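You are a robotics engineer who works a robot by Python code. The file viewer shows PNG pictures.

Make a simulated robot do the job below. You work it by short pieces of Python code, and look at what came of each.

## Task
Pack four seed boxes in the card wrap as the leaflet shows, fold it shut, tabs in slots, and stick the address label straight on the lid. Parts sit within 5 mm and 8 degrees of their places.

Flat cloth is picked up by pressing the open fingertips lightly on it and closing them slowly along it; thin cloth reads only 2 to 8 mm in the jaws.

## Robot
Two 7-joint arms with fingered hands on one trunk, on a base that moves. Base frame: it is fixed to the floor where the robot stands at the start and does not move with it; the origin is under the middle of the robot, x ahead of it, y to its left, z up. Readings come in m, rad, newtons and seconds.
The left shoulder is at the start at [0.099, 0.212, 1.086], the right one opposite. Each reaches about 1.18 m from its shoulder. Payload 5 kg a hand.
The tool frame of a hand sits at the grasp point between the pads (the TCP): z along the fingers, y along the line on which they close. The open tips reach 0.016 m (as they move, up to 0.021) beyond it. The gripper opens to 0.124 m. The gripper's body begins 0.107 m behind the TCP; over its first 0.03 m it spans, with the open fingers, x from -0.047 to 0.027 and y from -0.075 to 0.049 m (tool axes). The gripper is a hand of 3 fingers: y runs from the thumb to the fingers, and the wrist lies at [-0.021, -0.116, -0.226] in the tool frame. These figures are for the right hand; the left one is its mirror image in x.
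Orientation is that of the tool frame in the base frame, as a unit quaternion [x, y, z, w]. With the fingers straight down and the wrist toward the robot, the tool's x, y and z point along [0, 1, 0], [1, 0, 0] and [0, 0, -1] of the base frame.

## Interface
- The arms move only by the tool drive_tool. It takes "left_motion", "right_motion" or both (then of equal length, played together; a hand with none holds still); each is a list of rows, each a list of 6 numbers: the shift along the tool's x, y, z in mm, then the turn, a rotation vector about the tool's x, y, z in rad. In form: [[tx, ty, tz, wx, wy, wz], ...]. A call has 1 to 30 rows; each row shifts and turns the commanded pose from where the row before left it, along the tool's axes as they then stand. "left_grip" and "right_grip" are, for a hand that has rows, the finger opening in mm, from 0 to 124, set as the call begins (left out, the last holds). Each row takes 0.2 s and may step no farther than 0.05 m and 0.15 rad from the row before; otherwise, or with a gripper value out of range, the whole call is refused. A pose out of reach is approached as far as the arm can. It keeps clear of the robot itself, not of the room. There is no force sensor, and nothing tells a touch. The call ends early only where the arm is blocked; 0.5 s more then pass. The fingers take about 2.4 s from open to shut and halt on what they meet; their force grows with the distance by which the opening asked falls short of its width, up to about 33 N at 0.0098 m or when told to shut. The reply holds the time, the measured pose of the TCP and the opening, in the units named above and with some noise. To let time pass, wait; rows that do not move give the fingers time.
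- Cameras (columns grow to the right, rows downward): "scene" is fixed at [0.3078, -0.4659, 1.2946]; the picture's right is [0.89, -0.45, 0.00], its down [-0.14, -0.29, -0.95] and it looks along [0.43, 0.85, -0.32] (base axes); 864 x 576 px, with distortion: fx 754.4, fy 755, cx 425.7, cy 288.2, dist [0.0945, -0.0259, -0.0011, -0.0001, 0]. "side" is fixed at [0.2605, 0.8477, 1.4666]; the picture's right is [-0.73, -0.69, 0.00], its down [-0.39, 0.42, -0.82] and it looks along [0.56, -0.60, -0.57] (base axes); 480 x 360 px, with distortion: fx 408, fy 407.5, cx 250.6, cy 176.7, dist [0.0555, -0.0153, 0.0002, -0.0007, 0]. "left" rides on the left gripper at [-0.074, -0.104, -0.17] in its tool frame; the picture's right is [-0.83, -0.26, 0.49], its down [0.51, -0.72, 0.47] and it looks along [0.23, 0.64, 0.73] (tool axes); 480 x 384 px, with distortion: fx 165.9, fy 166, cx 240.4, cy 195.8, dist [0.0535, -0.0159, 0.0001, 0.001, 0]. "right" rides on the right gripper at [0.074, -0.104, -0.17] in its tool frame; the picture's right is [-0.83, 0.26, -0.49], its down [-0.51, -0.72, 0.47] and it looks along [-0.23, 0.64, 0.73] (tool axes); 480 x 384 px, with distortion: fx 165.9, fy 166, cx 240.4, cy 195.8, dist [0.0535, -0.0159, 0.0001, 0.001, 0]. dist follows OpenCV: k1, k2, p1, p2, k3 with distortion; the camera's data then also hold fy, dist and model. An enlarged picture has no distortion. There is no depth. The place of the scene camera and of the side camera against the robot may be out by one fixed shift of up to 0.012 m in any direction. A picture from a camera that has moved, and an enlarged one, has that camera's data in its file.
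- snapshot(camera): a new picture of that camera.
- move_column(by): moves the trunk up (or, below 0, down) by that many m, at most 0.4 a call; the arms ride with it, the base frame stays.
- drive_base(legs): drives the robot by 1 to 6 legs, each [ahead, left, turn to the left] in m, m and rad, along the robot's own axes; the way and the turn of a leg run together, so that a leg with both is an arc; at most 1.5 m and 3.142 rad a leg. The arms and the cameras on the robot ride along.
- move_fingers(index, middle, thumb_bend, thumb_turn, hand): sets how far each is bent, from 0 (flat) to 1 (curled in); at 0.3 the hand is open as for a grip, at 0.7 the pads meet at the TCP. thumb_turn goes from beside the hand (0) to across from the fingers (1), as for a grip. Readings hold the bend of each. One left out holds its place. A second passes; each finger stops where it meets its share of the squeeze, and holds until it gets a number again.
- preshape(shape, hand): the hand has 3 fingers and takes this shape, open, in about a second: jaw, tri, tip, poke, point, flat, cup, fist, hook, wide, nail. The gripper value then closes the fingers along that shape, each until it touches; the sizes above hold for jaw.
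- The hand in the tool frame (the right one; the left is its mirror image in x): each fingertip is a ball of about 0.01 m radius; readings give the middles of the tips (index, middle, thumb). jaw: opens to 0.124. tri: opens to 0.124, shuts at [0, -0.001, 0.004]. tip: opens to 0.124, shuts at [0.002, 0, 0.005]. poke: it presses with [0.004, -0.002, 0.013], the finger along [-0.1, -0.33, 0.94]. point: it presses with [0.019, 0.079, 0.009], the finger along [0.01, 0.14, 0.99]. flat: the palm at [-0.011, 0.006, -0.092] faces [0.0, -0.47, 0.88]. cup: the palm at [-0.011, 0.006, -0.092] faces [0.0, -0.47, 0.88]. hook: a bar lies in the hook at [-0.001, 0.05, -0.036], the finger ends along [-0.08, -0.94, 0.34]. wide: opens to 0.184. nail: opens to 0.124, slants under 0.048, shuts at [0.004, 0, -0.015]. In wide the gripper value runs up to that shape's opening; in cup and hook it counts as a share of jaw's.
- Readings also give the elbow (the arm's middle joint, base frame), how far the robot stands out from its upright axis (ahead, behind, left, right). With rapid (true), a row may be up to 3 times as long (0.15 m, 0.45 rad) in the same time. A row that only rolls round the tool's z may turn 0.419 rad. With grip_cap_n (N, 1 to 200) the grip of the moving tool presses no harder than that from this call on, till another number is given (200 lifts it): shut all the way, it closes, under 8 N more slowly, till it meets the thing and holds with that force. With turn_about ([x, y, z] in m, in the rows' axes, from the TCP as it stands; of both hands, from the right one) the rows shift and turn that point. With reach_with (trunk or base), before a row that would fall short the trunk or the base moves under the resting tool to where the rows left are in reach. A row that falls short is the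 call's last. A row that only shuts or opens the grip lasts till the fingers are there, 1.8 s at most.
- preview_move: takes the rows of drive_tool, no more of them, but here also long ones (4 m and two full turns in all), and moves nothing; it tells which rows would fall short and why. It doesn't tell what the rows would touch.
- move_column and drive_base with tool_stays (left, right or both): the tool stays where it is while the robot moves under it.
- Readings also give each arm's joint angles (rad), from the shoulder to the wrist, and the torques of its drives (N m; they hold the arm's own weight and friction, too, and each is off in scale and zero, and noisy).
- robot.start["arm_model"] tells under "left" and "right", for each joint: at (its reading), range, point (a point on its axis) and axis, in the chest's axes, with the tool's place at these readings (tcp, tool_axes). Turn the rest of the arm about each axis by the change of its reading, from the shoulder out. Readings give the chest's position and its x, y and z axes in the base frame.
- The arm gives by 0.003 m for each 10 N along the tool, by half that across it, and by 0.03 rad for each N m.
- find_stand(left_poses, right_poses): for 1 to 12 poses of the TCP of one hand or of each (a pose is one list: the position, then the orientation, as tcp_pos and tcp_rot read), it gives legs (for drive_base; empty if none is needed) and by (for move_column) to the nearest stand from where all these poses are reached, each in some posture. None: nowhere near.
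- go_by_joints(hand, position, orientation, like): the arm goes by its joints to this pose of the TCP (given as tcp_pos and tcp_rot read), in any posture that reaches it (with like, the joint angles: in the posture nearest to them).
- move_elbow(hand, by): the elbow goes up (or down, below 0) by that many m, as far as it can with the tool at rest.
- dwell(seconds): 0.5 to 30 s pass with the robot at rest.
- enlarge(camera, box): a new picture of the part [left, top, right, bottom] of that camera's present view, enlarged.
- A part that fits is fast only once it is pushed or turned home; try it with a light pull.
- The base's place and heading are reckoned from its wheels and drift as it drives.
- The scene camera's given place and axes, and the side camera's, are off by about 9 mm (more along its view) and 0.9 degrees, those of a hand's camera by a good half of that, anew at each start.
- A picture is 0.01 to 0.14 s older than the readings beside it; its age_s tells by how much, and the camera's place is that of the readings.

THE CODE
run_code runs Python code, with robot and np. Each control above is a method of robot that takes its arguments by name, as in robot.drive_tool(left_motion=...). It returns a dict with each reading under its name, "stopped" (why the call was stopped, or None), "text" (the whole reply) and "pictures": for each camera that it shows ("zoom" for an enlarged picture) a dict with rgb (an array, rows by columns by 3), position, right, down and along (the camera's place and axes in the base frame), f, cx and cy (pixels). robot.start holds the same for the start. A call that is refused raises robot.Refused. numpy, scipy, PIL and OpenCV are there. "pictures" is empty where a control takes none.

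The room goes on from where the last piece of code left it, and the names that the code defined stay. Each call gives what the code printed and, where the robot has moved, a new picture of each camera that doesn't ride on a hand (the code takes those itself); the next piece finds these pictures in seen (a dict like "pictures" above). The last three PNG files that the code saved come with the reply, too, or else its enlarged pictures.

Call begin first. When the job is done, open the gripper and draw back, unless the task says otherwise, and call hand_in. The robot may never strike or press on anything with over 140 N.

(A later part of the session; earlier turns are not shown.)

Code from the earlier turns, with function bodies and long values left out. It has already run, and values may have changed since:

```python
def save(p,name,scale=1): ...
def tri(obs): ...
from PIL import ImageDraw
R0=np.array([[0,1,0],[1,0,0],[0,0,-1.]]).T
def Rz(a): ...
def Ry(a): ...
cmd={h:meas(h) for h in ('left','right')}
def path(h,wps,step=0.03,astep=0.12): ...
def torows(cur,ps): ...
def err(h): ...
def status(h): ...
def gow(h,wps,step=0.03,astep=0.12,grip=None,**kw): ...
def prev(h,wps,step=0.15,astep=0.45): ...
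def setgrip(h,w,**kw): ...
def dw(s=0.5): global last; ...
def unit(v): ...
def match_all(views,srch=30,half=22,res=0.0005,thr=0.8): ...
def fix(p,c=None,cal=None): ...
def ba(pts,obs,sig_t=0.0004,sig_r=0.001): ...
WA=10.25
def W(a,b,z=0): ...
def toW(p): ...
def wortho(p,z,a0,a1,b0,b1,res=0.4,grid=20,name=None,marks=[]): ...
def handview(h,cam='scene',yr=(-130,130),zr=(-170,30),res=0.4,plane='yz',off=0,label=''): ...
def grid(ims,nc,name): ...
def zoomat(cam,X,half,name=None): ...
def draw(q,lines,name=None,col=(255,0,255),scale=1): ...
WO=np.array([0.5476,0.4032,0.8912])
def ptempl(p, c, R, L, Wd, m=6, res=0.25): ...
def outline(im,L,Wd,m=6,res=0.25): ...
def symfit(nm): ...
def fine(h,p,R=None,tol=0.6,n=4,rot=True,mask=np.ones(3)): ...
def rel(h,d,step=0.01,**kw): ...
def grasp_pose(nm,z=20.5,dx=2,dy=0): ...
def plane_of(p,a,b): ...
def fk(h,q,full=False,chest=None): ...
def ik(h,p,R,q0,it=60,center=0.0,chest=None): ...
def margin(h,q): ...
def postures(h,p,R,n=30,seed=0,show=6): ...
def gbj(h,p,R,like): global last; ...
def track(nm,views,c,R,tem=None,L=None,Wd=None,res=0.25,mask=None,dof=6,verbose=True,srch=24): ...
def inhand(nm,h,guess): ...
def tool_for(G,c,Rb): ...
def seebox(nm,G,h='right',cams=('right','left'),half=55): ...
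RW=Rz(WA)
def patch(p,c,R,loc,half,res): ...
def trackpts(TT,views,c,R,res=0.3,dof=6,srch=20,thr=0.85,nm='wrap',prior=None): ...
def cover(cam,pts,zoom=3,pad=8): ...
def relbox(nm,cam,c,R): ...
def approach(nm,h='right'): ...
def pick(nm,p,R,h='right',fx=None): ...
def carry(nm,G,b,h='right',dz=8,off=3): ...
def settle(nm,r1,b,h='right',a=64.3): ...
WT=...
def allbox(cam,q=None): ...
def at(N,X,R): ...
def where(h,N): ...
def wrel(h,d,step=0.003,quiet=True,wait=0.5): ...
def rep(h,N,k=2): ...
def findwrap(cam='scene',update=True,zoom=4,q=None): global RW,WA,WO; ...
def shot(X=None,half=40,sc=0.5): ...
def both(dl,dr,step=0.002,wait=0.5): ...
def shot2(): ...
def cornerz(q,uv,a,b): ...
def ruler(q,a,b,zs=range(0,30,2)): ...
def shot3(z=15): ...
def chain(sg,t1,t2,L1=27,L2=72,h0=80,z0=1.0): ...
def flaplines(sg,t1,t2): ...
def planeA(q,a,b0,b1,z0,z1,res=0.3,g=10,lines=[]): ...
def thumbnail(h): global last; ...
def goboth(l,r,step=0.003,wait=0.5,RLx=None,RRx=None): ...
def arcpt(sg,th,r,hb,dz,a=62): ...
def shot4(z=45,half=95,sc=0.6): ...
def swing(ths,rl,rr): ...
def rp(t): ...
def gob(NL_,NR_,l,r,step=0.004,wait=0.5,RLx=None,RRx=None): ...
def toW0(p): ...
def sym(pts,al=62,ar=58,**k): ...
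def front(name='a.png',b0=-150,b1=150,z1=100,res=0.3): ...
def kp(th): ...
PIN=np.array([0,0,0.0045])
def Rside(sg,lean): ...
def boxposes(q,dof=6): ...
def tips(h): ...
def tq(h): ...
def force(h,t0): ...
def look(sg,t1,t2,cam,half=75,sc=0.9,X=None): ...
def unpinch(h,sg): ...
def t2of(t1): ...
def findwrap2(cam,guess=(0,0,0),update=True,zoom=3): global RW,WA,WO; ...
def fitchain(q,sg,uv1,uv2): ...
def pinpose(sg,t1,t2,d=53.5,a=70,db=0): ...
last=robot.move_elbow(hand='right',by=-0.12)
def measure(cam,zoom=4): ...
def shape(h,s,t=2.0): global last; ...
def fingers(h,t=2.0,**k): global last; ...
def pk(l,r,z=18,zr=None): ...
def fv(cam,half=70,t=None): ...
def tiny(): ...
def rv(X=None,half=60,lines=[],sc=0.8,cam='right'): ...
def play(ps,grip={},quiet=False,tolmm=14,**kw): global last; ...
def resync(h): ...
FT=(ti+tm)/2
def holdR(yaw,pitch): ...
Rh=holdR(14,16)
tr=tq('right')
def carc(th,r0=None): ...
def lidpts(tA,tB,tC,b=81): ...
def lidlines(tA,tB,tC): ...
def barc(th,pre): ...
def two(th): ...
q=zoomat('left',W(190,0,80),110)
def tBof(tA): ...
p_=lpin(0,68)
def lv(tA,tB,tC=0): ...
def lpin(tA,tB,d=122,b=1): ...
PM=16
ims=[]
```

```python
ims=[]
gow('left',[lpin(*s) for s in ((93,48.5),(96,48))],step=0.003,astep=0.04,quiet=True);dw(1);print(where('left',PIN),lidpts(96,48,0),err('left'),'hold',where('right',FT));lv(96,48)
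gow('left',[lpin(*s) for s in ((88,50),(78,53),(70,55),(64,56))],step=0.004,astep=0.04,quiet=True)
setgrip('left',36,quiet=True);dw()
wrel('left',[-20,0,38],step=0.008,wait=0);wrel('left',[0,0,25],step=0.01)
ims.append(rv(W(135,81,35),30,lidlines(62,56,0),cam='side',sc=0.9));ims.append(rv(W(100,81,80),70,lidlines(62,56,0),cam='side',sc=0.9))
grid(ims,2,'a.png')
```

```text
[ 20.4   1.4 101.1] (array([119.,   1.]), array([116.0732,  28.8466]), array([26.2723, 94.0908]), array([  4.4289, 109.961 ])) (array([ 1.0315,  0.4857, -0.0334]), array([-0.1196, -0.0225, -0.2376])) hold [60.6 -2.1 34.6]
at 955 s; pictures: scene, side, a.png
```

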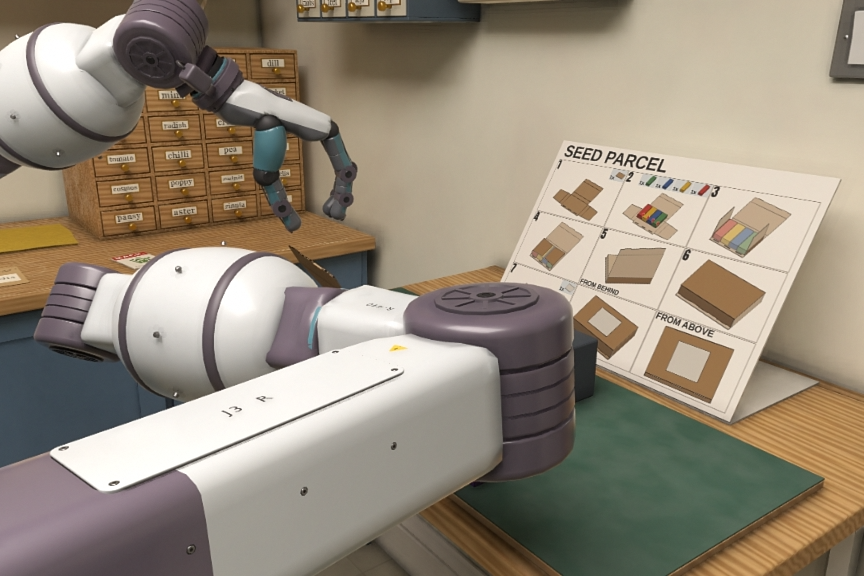

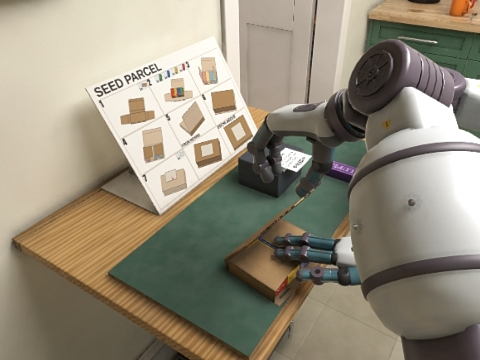

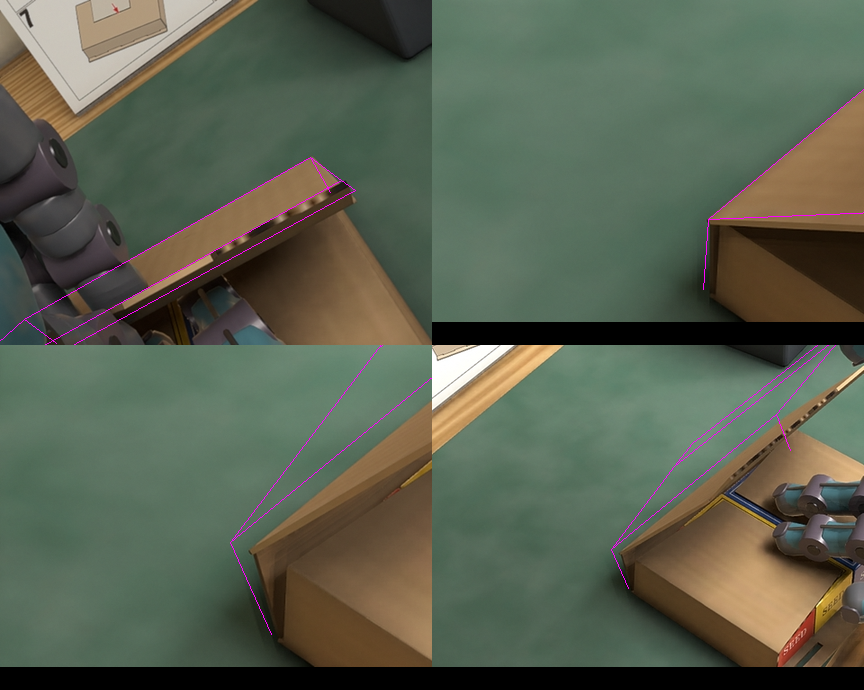

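```python
RLs=RW@Rz(-90)@Ry(-25)@R0
gow('left',[(W(110,40,210),cmd['left'][1])],step=0.02,quiet=True)
shape('left','poke',3);PL=np.array(last['left_fingertips'][0]);print(tips('left'))
def onlid(phi,d=85,B=(126,27.6),off=10.5,b=0):
    t=np.radians(phi);return W(B[0]+d*np.cos(t)+off*np.sin(t),b,B[1]+d*np.sin(t)-off*np.cos(t))
prev('left',[at(PL,W(115,0,190),RLs),at(PL,onlid(125),RLs),at(PL,onlid(180),RLs)])
gow('left',[at(PL,W(115,0,190),RLs),at(PL,W(115,0,125),RLs)],step=0.02,astep=0.1,quiet=True)
gow('left',[at(PL,onlid(p_),RLs) for p_ in(118,126,134,142,149)],step=0.005,quiet=True);dw();print(where('left',PL))
ims=[rv(W(60,81,50),90,lidlines(74,75,0),cam='left',sc=1.2),rv(W(60,0,50),60,lidlines(74,75,0),cam='right',sc=1.2)];grid(ims,2,'a.png')
```

```text
[[-6.4, -5.7, -0.2], [13.5, -4.1, -57.1], [-23.8, 3.1, -44.5]]
every row is in reach
left fingertips at the last pose, as now bent (base frame): [[0.579, 0.41, 0.928], [0.597, 0.434, 0.981], [0.562, 0.419, 0.973]]
[57.  -0.1 79.9]
at 970 s; pictures: scene, side, a.png
```

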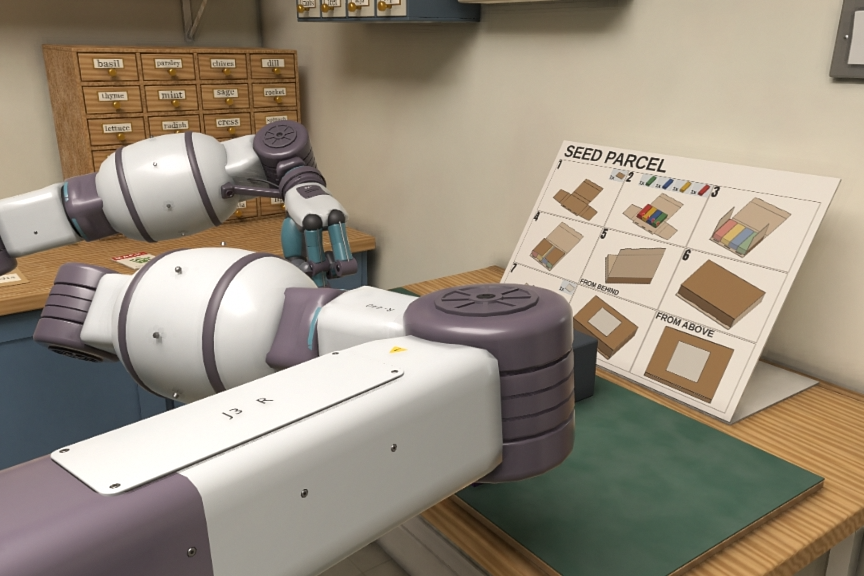

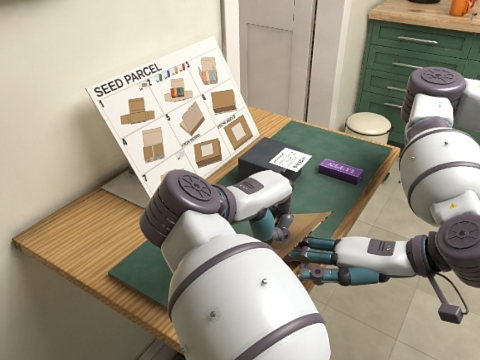

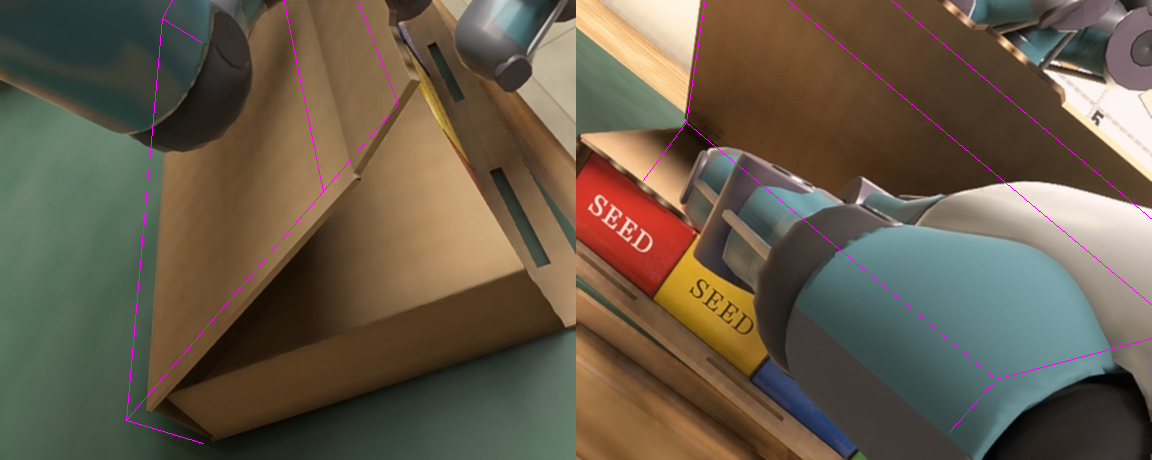

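```python
print(tips('left'))
c=toW(cmd['right'][0]+Rh@FT);print(c,where('right',FT))
gow('right',[at(FT,W(c[0],0,38.5),Rh)],step=0.003,quiet=True);dw();print(where('right',FT),force('right',tr),tips('right'))
gow('right',[at(FT,W(35,0,38.5),Rh)],step=0.004,quiet=True)
gow('left',[at(PL,onlid(155,B=(123,28)),RLs)],step=0.004,quiet=True)
gow('right',[at(FT,W(-15,-5,38.5),Rh),at(FT,W(-45,-40,38.5),Rh)],step=0.006,quiet=True)
gow('left',[at(PL,onlid(p_,B=(123,28)),RLs) for p_ in(162,169)],step=0.004,quiet=True);dw();print(where('left',PL),last['right_joint angles'])
q=cover('right',[W(-10,100),W(-10,-100),W(120,100,60),W(120,-100,60)],3);save(q,'a.png');
w=trackpts([w for w in WT if w[0][0]<10],[q],W(0,0,2.1),RW,dof=3,srch=30,thr=0.7)
rv(W(60,81,30),80,lidlines(78,91,-10),cam='left',sc=1.2).save('b.png')
```

```text
[[-5.8, -7.0, 1.0], [13.5, -4.1, -57.1], [-22.4, 3.4, -44.0]]
[63.  -0.  19.5] [61.1 -2.1 34.4]
[60.8 -0.3 42. ] [ 1.8 -0.3  2.4] [[15.9, 118.8, -30.8], [-15.2, 126.4, -19.5], [50.6, 68.4, -57.9]]
PROBLEM None ['right hand out of reach, approached as far as the arm can: row 15 (row 15: the arm would meet the other arm; short by 0.006 m and 0.0 rad)']
right t=980.4 pos [0.4009 0.3462 0.8702] err mm [12.2 14.9 -0.2] deg [-0.3 -0.2 -0.1] w 0.0 q [ 2.18 -0.29 -1.63  2.13  0.69 -2.    1.94]
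Traceback (most recent call last):
  File "code101", line 7, in <module>
    gow('right',[at(FT,W(-15,-5,38.5),Rh),at(FT,W(-45,-40,38.5),Rh)],step=0.006,quiet=True)
    ~~~^^^^^^^^^^^^^^^^^^^^^^^^^^^^^^^^^^^^^^^^^^^^^^^^^^^^^^^^^^^^^^^^^^^^^^^^^^^^^^^^^^^^
  File "code8", line 53, in gow
    return play({h:path(h,wps,step,astep)},{h:grip},**kw)
  File "code84", line 19, in play
    raise RuntimeError('stopped')
RuntimeError: stopped
at 980 s; pictures: scene, side
```

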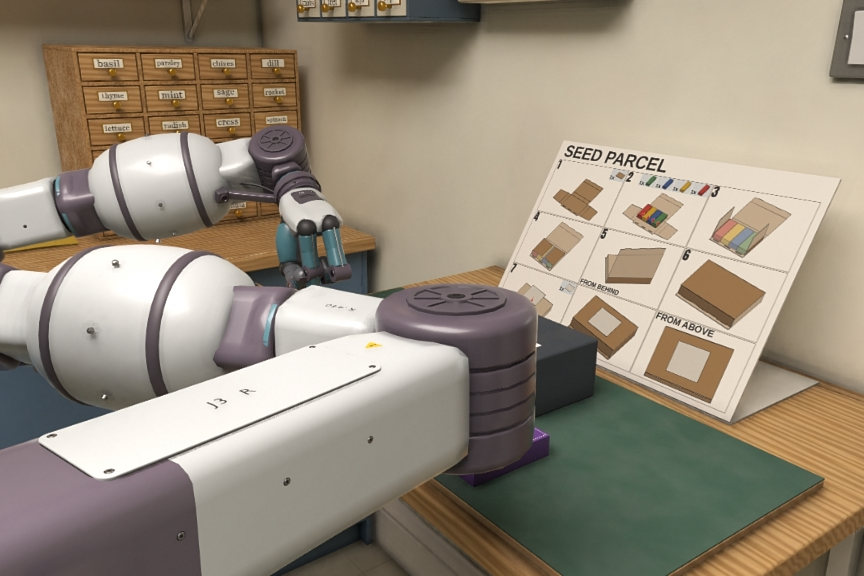

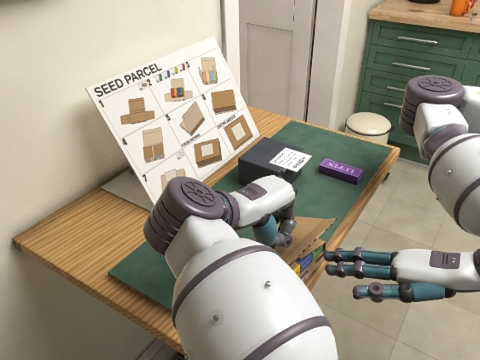

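```python
resync('right');print(where('right',FT),last['right_elbow'])
Rh2=RW@Rz(45)@Ry(-12)@R0
wp=[at(FT,W(-35,-70,40),RW@Rz(28)@Ry(-14)@R0),at(FT,W(-25,-130,60),Rh2)]
prev('right',wp)
gow('right',wp,step=0.008,astep=0.06)
gow('left',[at(PL,onlid(p_,B=(123,28)),RLs) for p_ in(162,169)],step=0.004,quiet=True);dw();print(where('left',PL),last['right_elbow'])
q=cover('right',[W(-10,100),W(-10,-100),W(120,100,60),W(120,-100,60)],3);save(q,'a.png');
w=trackpts([w for w in WT if w[0][0]<10],[q],W(0,0,2.1),RW,dof=3,srch=30,thr=0.7)
rv(W(60,81,30),80,lidlines(78,91,-10),cam='left',sc=1.2).save('b.png')
```

```text
resync right [0.2 0.8 0.2]
[-32.2 -25.6  38.5] [0.5469, -0.0389, 1.0701]
right hand would fall short: row 1, 2 (row 1: the arm would meet the other arm; short by 0.071 m and 0.244 rad; another posture of the arm reaches the last pose; with reach_with the robot looks for a place from which the rows are in reach)
right fingertips at the last pose, as now bent (base frame): [[0.505, 0.282, 0.953], [0.536, 0.271, 0.95], [0.442, 0.265, 0.97]]
PROBLEM None ['right hand out of reach, approached as far as the arm can: row 1 (row 1: the arm would meet the other arm; short by 0.008 m and 0.035 rad)']
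right t=981.7 pos [0.401  0.3462 0.8702] err mm [-41.7 156.2 -29.7] deg [  1.3  -4.1 -31. ] w 0.0 q [ 2.18 -0.29 -1.63  2.13  0.69 -2.    1.94]
Traceback (most recent call last):
  File "code102", line 6, in <module>
    gow('right',wp,step=0.008,astep=0.06)
    ~~~^^^^^^^^^^^^^^^^^^^^^^^^^^^^^^^^^^
  File "code8", line 53, in gow
    return play({h:path(h,wps,step,astep)},{h:grip},**kw)
  File "code84", line 19, in play
    raise RuntimeError('stopped')
RuntimeError: stopped
at 982 s; pictures: scene, side
```

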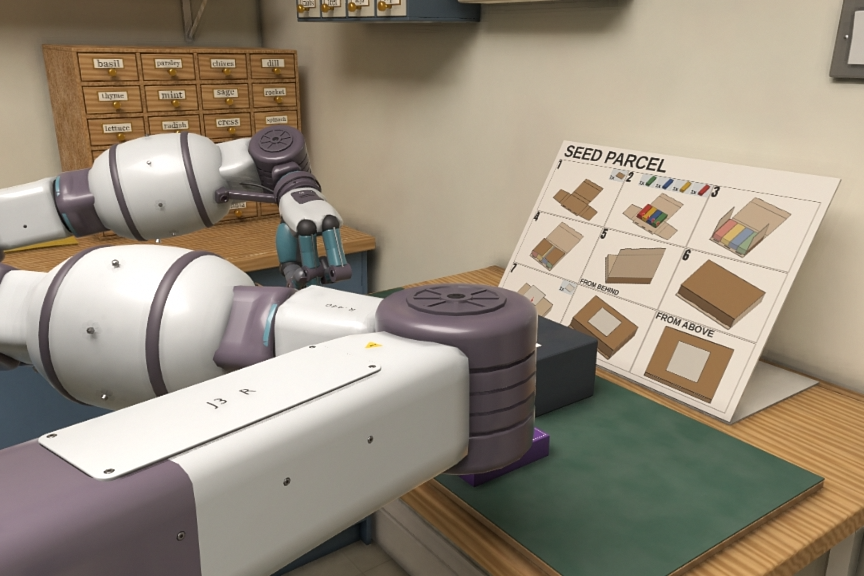

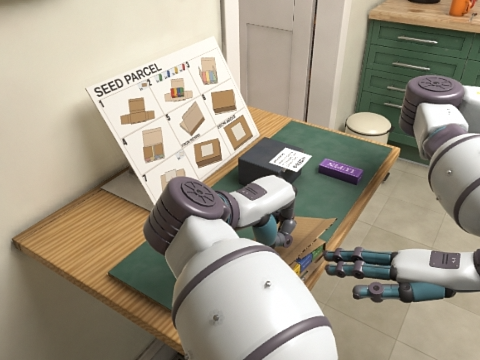

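```python
def ok(h,wps,step=0.03,astep=0.12):
    ps=path(h,wps,step,astep)
    if len(ps)>30: ps=path(h,wps,0.15,0.45)
    t=robot.preview_move(**{h+'_motion':torows(cmd[h],ps)})['text'].split('\n')[0];return t
resync('right');c=where('right',FT);Rc=cmd['right'][1]
for d,yaw,pit in (((0,0,0),0,0),((10,0,0),0,0),((0,-15,0),0,0),((10,-15,0),0,0),((10,-15,0),4,0),((15,-25,0),6,0),((0,0,-10),0,0),((0,0,10),0,0),((5,-10,0),0,-4),((25,-10,0),0,0)):
    print(d,yaw,pit,ok('right',[at(FT,W(*(c+d)),RW@Rz(yaw)@Ry(-pit)@RW.T@Rc)],0.008,0.04)[:130])
```

```text
resync right [-0.1  0.8 -0.4]
(0, 0, 0) 0 0 every row is in reach
(10, 0, 0) 0 0 every row is in reach
(0, -15, 0) 0 0 right hand would fall short: row 1, 2 (row 1: the arm would meet the other arm; short by 0.008 m and 0.0 rad; the last pose is in 
(10, -15, 0) 0 0 right hand would fall short: row 2, 3 (row 2: the arm would meet the other arm; short by 0.006 m and 0.0 rad; another posture of t
(10, -15, 0) 4 0 right hand would fall short: row 1, 2, 3, 4 (row 1: the arm would meet the other arm; short by 0.006 m and 0.017 rad; another post
(15, -25, 0) 6 0 right hand would fall short: row 1, 2, 3, 4, 5, 6 (row 1: the arm would meet the other arm; short by 0.006 m and 0.017 rad; anothe
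(0, 0, -10) 0 0 every row is in reach
(0, 0, 10) 0 0 right hand would fall short: row 2 (row 2: the arm would meet the other arm; short by 0.005 m and 0.0 rad; the last pose is in rea
(5, -10, 0) 0 -4 every row is in reach
(25, -10, 0) 0 0 every row is in reach
at 982 s; pictures: scene, side
```

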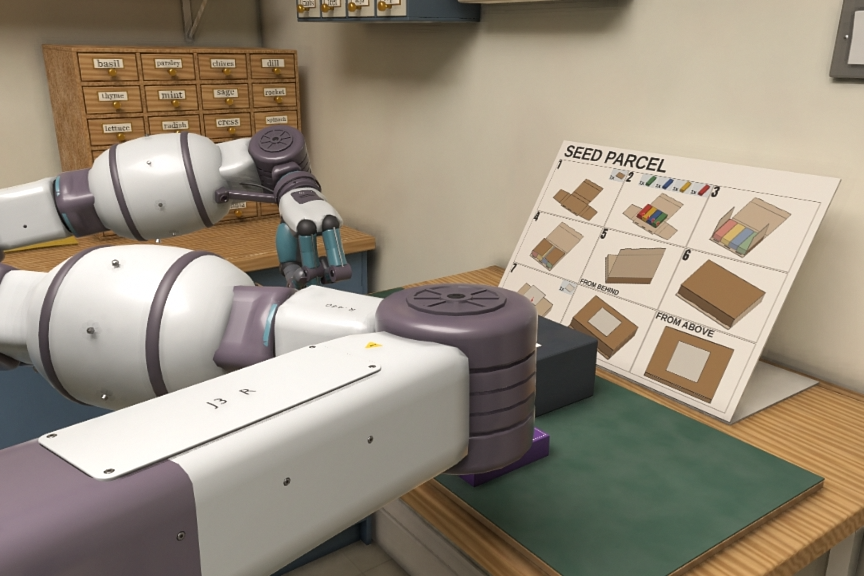

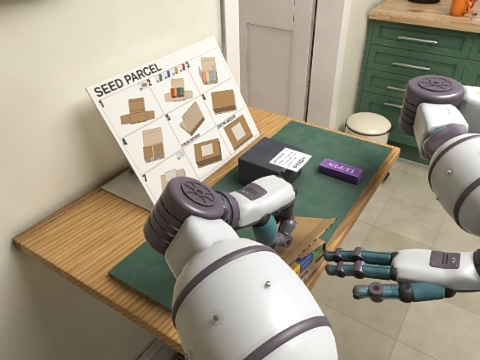

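```python
def safe(h,wps,step=0.02,astep=0.08,**k):
    t=ok(h,wps,step,astep)
    if not t.startswith('every'): print('NOT MOVED',t[:400]);raise RuntimeError('preview')
    return gow(h,wps,step,astep,**k)
wp=[at(FT,W(-28,-28,38.5),RW@Rz(14)@Ry(-2)@R0),at(FT,W(-25,-70,45),RW@Rz(20)@Ry(0)@R0),at(FT,W(-5,-140,70),RW@Rz(45)@Ry(0)@R0)]
safe('right',wp,0.008,0.05)
gow('left',[at(PL,onlid(p_,B=(123,28)),RLs) for p_ in(162,169)],step=0.004,quiet=True);dw();print(where('left',PL),last['right_elbow'])
q=cover('right',[W(-10,100),W(-10,-100),W(120,100,60),W(120,-100,60)],3);save(q,'a.png');
w=trackpts([w for w in WT if w[0][0]<10],[q],W(0,0,2.1),RW,dof=3,srch=30,thr=0.7)
rv(W(60,81,30),80,lidlines(78,91,-10),cam='left',sc=1.2).save('b.png')
```

```text
right t=988.5 pos [0.4574 0.175  0.9372] err mm [-0.3  0.1  2.1] deg [ 0.2 -0.1 -0.3] w 0.119 q [ 2.35  0.34 -1.5   2.36  1.14 -1.33  1.27]
[41.4  1.6 53.7] [0.5553, -0.3389, 1.1612]
fail wrap 2
at 991 s; pictures: scene, side, a.png, b.png
```

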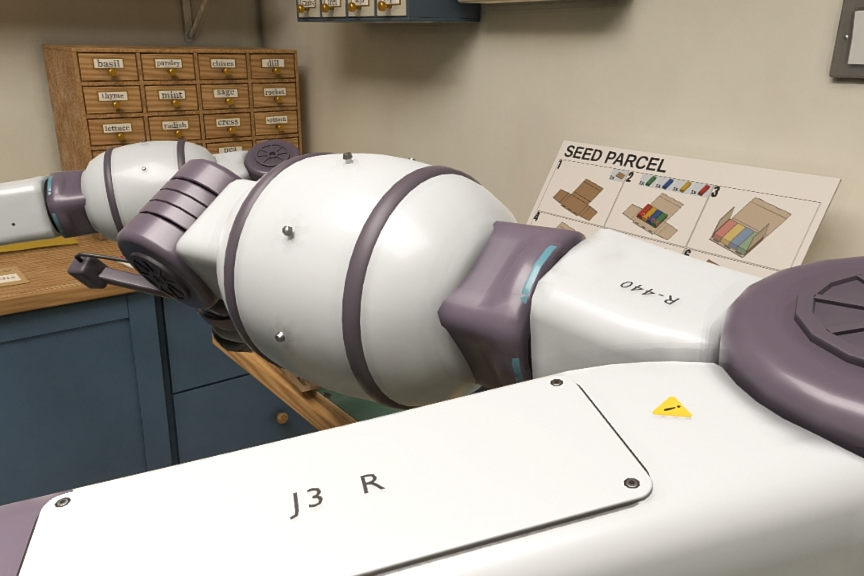

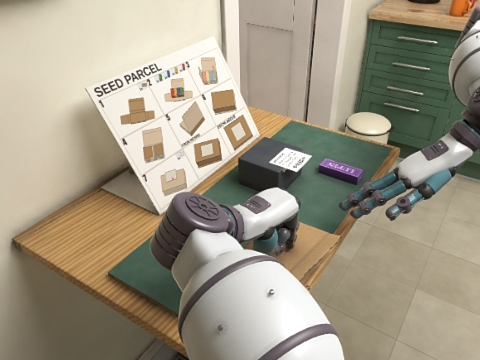

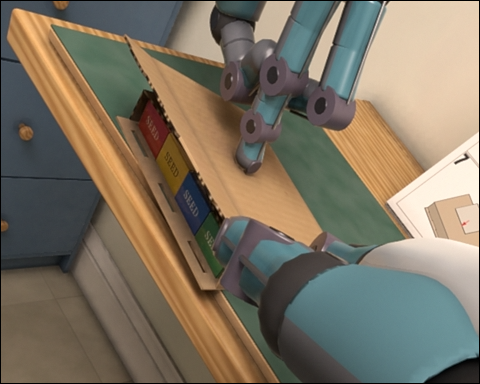

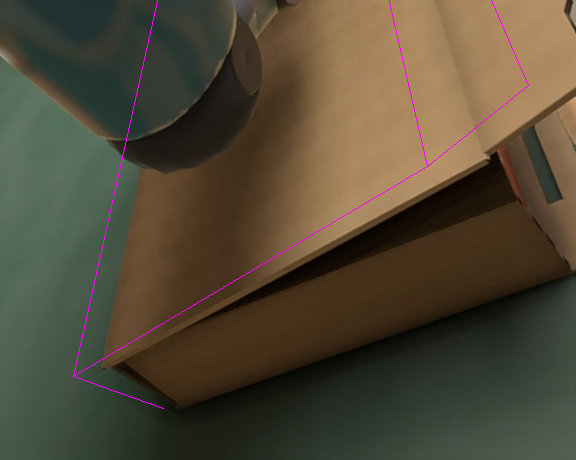

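```python
RRs=RW@Rz(90)@Ry(-25)@R0
safe('right',[(W(20,-190,130),RW@Rz(70)@Ry(-5)@R0)],0.02,0.08)
shape('right','jaw',3);shape('right','poke',3.5);print(tips('right'))
PR=np.array(last['right_fingertips'][0])
safe('right',[at(PR,W(40,-90,120),RW@Rz(45)@Ry(0)@R0)],0.02,0.08);dw()
q=findwrap2('right',(-4,0,0),update=False)
draw(q,lidlines(85,85,-10)+[[W(0,81,2),W(0,-81,2)]],'a.png',scale=1);
```

```text
right t=992.8 pos [0.5693 0.2202 1.02  ] err mm [ 1.5  1.7 -1.2] deg [ 0.1  0.  -0.1] w 0.119 q [ 2.33  0.37 -1.38  2.    1.48 -1.06  0.45]
[[4.1, 1.6, 3.5], [-13.0, -4.1, -56.9], [8.8, -3.7, -50.0]]
right t=1003.7 pos [0.5827 0.3155 1.0158] err mm [-2.1  0.   1.1] deg [ 0.3  0.  -0.1] w 0.0 q [ 2.42  0.1  -1.47  1.83  1.3  -1.24  0.98]
fail wrap 0
at 1004 s; pictures: scene, side, a.png
```

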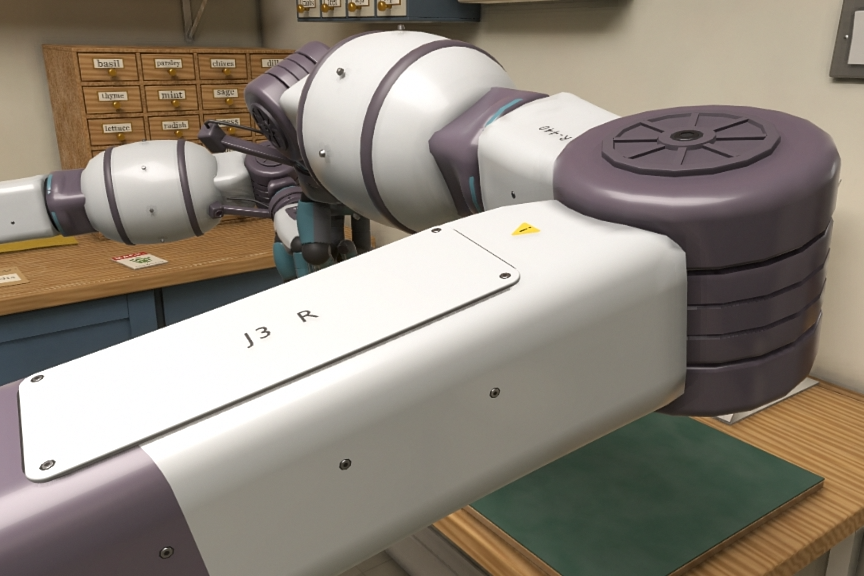

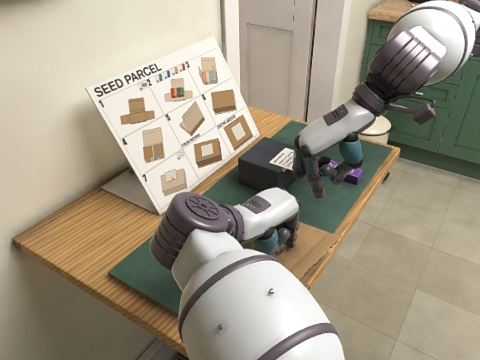

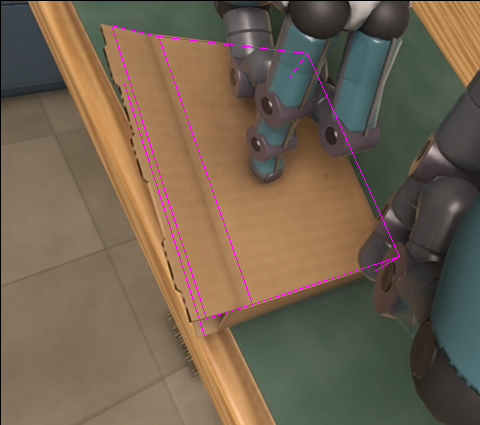

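```python
import inspect
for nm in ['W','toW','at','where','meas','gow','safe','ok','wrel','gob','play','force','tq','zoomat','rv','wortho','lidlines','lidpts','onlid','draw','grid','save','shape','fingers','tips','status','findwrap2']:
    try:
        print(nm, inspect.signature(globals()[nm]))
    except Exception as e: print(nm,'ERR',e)
status()
print(WO,WA)
```

```text
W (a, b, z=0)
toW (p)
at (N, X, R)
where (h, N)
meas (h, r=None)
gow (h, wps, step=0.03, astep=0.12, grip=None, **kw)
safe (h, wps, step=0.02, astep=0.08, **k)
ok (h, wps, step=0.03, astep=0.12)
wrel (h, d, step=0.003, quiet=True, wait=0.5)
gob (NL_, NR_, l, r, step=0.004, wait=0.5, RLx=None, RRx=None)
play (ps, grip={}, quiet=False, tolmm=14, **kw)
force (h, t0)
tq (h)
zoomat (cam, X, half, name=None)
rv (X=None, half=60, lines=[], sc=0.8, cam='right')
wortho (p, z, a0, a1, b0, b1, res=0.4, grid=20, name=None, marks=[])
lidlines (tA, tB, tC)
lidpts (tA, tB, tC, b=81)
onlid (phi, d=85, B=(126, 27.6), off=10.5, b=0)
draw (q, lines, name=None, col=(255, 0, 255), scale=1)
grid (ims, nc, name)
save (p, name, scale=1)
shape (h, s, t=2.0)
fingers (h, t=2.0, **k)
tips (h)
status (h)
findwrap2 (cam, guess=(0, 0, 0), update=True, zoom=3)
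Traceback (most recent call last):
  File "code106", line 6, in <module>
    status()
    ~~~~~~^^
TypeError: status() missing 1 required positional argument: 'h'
at 1004 s; pictures: none, as the robot has not moved
```

```python
status('left');status('right')
print(WO,WA)
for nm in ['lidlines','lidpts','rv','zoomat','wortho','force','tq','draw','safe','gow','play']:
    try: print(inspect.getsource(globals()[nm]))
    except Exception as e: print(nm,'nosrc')
q1=zoomat('scene',W(60,0,30),130)
q2=zoomat('side',W(60,0,30),130)
q3=robot.snapshot(camera='right')['pictures']['right']
q4=robot.snapshot(camera='left')['pictures']['left']
print(type(q1))
```

```text
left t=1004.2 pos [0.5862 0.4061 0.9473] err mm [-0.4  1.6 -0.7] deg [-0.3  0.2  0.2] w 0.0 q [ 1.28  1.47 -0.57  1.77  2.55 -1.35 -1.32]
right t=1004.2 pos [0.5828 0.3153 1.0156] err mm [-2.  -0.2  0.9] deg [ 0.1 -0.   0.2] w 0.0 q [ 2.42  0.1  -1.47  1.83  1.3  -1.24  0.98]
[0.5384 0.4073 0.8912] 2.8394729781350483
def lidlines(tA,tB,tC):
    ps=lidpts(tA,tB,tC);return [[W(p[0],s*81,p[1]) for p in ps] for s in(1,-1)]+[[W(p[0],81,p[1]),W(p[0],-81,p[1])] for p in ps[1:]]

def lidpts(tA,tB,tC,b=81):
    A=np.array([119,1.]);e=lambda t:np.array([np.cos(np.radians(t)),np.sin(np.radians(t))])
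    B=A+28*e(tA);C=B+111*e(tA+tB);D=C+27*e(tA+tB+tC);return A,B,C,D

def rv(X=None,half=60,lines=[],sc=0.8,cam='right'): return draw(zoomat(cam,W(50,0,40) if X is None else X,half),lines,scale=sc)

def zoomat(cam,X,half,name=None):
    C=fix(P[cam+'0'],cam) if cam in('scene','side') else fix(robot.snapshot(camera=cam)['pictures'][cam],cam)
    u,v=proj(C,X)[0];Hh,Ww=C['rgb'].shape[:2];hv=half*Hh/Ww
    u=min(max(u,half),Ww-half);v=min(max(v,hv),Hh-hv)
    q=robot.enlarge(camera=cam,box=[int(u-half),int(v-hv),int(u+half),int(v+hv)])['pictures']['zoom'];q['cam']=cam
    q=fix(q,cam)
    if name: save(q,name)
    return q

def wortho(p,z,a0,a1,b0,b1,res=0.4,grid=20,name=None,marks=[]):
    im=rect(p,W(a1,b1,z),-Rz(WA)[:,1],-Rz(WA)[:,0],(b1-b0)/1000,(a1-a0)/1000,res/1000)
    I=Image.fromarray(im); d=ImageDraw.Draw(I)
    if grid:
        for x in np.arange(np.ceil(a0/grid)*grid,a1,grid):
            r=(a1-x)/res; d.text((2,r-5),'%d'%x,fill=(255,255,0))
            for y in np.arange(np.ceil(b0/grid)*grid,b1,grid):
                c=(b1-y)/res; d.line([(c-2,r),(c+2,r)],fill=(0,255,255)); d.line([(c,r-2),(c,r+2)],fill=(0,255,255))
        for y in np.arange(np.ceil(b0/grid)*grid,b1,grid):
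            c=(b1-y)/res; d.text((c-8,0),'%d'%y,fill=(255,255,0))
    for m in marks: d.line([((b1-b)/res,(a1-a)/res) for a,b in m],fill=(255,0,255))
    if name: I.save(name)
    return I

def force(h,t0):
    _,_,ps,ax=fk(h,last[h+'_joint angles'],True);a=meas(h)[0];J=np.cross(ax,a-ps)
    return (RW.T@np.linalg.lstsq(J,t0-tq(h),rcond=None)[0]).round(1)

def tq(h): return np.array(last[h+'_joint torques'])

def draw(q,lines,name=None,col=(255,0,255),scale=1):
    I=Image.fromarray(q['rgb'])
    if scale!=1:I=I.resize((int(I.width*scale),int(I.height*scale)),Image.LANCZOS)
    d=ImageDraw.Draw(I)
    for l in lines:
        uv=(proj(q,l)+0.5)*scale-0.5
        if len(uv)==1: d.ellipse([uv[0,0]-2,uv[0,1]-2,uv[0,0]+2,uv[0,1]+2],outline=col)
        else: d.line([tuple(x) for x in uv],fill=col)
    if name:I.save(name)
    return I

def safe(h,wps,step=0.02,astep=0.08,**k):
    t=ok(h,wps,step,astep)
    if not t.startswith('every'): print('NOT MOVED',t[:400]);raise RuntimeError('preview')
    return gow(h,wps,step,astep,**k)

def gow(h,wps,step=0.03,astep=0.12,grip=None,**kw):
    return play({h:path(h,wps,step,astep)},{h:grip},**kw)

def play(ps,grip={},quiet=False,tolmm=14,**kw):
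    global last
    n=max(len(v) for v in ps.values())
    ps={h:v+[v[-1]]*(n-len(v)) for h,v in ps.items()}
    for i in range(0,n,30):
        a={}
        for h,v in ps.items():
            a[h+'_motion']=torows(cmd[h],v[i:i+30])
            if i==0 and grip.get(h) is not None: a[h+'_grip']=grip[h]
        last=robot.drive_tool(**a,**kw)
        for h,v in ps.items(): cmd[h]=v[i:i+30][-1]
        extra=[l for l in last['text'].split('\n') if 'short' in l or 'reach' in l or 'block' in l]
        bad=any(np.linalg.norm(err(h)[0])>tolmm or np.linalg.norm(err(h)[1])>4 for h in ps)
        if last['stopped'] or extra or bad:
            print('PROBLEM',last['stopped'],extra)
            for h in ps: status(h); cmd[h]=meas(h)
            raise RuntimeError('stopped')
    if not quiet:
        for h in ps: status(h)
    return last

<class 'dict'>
at 1004 s; pictures: 1491_zoom.png, 1492_zoom.png
```

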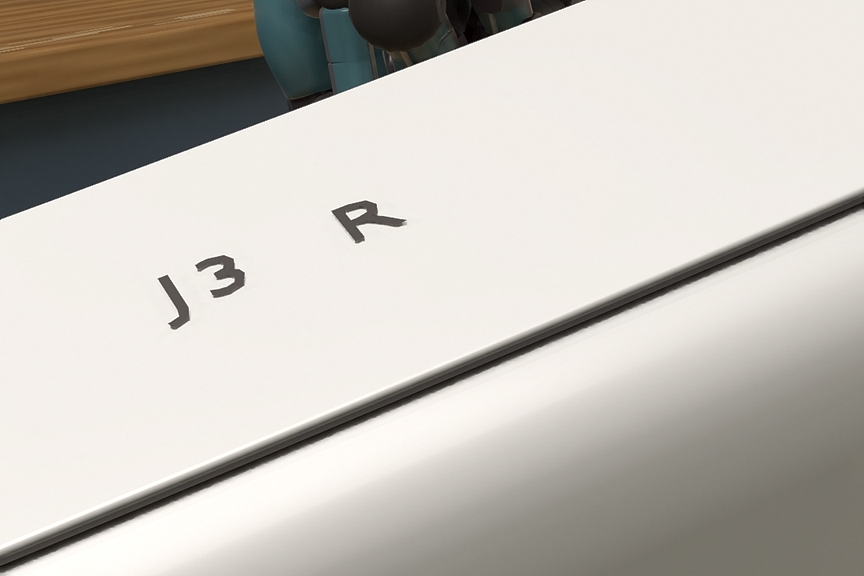

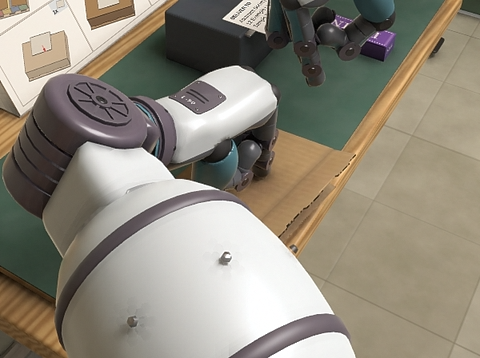

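```python
L=lidlines(85,87,-5)+[[W(0,-81,0),W(0,81,0),W(119,81,0),W(119,-81,0),W(0,-81,0)]]
a=rv(W(40,0,30),70,L,1.6,'right');a.save('a.png')
b=rv(W(40,0,30),110,L,1.6,'left');b.save('b.png')
c=draw(fix(robot.snapshot(camera='side')['pictures']['side'],'side'),L,scale=1.6);c.save('c.png')
print(a.size,b.size)
```

```text
(768, 614) (768, 614)
at 1004 s; pictures: a.png, b.png, c.png
```

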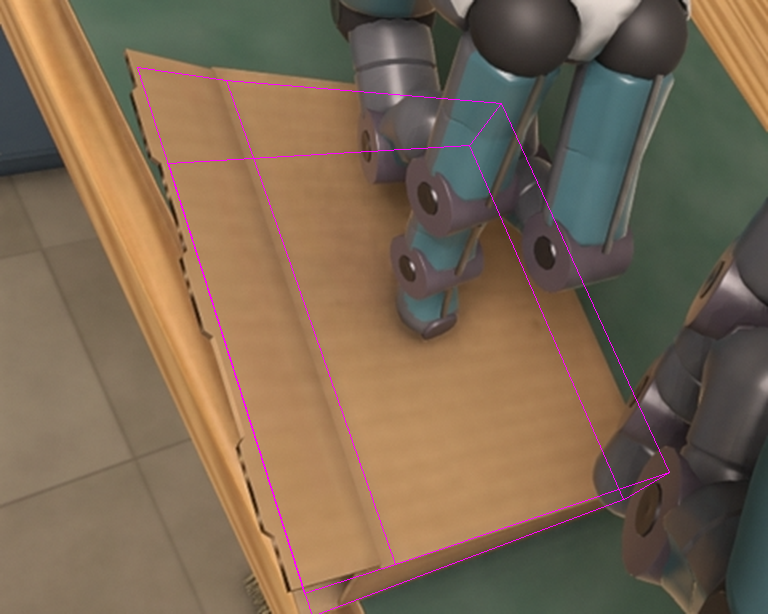

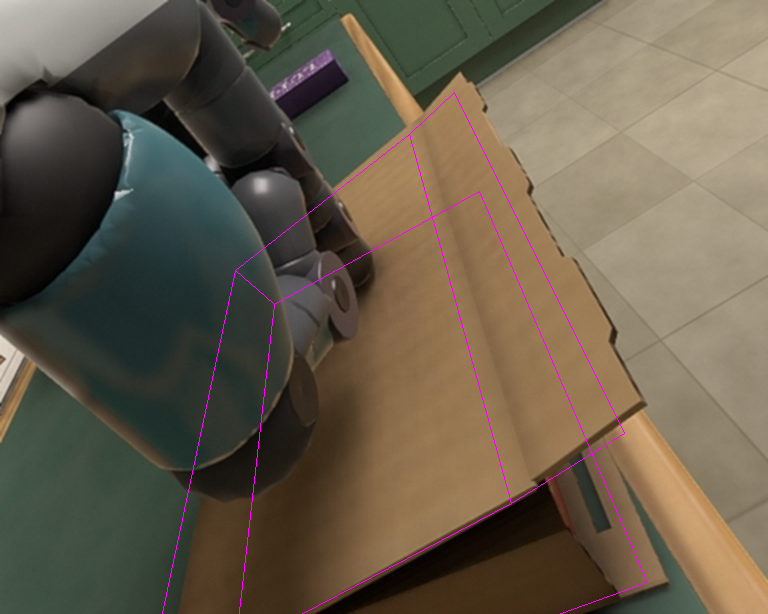

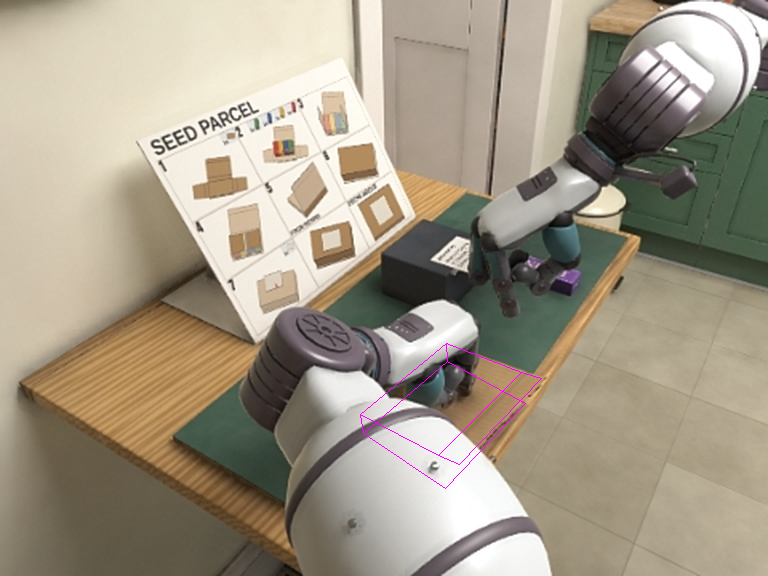

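```python
qa=zoomat('left',W(0,68,15),42)
qb=zoomat('right',W(0,-78,20),42)
qc=zoomat('right',W(0,70,45),42)
qd=zoomat('left',W(0,-70,45),42)
def ticks(q,sc=1.6):
    I=draw(q,[],scale=sc);d=ImageDraw.Draw(I)
    for u in range(0,q['rgb'].shape[1],50):
        for v in range(0,q['rgb'].shape[0],50):
            x,y=(u+.5)*sc-.5,(v+.5)*sc-.5
            d.line([(x-3,y),(x+3,y)],fill=(0,255,255));d.line([(x,y-3),(x,y+3)],fill=(0,255,255))
    return I
grid([draw(x,[],scale=1) for x in (qa,qb,qc,qd)],2,'a.png')
wortho(qa,2,-30,40,20,110,res=0.125,grid=10,name='b.png')
wortho(qb,2,-30,40,-110,-20,res=0.125,grid=10,name='c.png')
print(qa['rgb'].shape)
```

```text
(384, 480, 3)
at 1004 s; pictures: a.png, b.png, c.png
```

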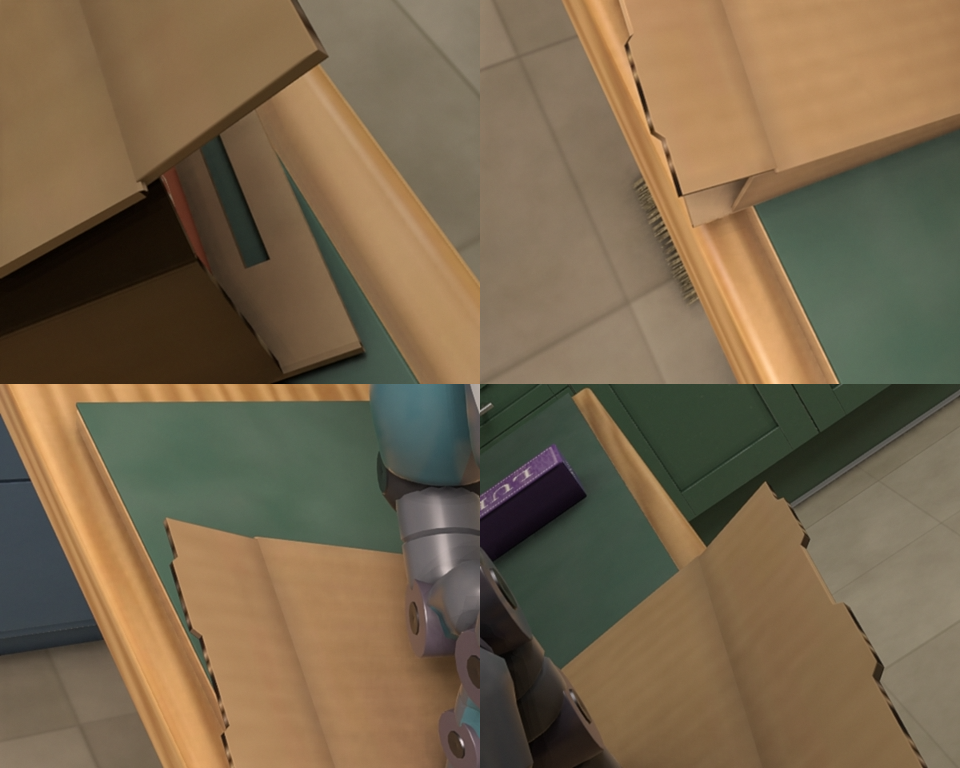

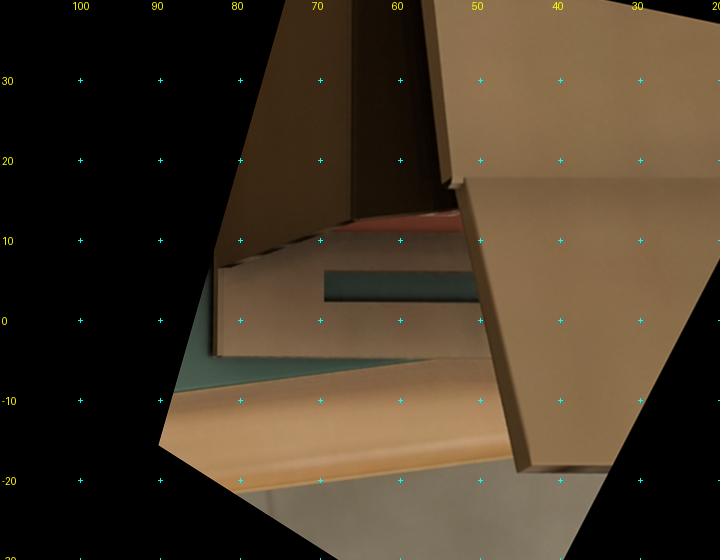

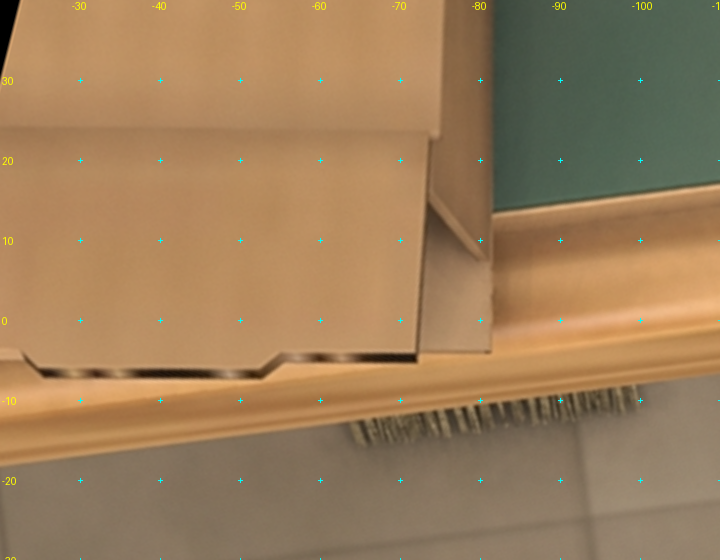

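```python
WO=W(-4.2,0.7,0);WA=WA+0.2;RW=Rz(WA)
print(WO,WA)
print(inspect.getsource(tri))
for nm,o in dict(CL=[(qa,(140,185)),(qc,(253,154))],DL=[(qa,(322,54)),(qc,(167,135))],CR=[(qb,(294,169)),(qd,(226,169))],DR=[(qb,(202,192)),(qd,(286,99))]).items():
    try: 
        r=tri(*o[0],*o[1]); print(nm,r, toW(r[0]) if isinstance(r,tuple) else toW(r))
    except Exception as e:
        r=tri(o); print(nm,r)
print(toW(where('left',PL)),toW(where('right',PR)))
```

```text
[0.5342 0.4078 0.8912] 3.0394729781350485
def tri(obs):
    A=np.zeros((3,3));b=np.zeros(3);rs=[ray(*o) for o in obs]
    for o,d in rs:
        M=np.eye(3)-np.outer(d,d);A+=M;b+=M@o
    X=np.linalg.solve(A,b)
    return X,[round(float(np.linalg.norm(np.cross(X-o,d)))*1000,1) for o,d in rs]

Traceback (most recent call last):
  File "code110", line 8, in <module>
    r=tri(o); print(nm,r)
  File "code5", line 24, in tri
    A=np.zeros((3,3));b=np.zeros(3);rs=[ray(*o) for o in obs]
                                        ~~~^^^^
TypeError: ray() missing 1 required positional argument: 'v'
at 1004 s; pictures: none, as the robot has not moved
```

```python
for nm,o in dict(CL=[(qa,140,185),(qc,253,154)],DL=[(qa,322,54),(qc,167,135)],CR=[(qb,294,169),(qd,226,169)],DR=[(qb,202,192),(qd,286,99)]).items():
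    r=tri(o); print(nm,toW(r[0]),r[1])
print(toW(where('left',PL)),toW(where('right',PR)))
print(tips('left'),tips('right'))
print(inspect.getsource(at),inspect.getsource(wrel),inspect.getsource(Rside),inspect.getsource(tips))
print(R0)
```

```text
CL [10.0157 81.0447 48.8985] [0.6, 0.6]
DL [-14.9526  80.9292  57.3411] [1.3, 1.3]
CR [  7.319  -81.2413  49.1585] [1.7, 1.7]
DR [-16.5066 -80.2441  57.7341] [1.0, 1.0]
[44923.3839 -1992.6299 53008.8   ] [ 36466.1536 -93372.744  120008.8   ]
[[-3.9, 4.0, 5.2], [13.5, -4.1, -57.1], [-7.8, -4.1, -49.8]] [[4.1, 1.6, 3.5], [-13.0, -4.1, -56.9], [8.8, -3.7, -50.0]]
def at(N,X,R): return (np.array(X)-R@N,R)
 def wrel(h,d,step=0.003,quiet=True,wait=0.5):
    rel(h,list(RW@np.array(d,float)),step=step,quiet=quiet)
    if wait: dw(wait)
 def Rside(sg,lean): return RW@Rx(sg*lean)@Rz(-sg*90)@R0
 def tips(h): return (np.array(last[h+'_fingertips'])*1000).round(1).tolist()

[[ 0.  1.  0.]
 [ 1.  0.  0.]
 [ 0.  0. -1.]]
at 1004 s; pictures: none, as the robot has not moved
```

```python
RA=RW@Ry(12)@Rz(90)@Ry(-25)@R0
wps=[at(PR,W(125,-90,120),RA),at(PR,W(125,-40,80),RA)]
print(ok('right',wps+[at(PR,W(123,-5,36),RA)])[:300])
safe('right',wps)
dw(0.5)
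print(where('right',PR))
L=lidlines(90,80,-10)+[[W(0,-81,0),W(0,81,0),W(119,81,0),W(119,-81,0),W(0,-81,0)]]
a=rv(W(60,-20,30),90,L,1.6,'right');a.save('a.png')
b=rv(W(60,0,30),130,L,1.6,'left');b.save('b.png')
```

```text
every row is in reach
right t=1007.7 pos [0.6686 0.3712 0.9736] err mm [ 2.8 -0.6  0.8] deg [0.2 0.1 0.2] w 0.0 q [ 1.99  0.09 -1.2   1.43  1.84 -0.91 -0.34]
[127.7 -41.   80.9]
at 1008 s; pictures: scene, side, a.png, b.png
```

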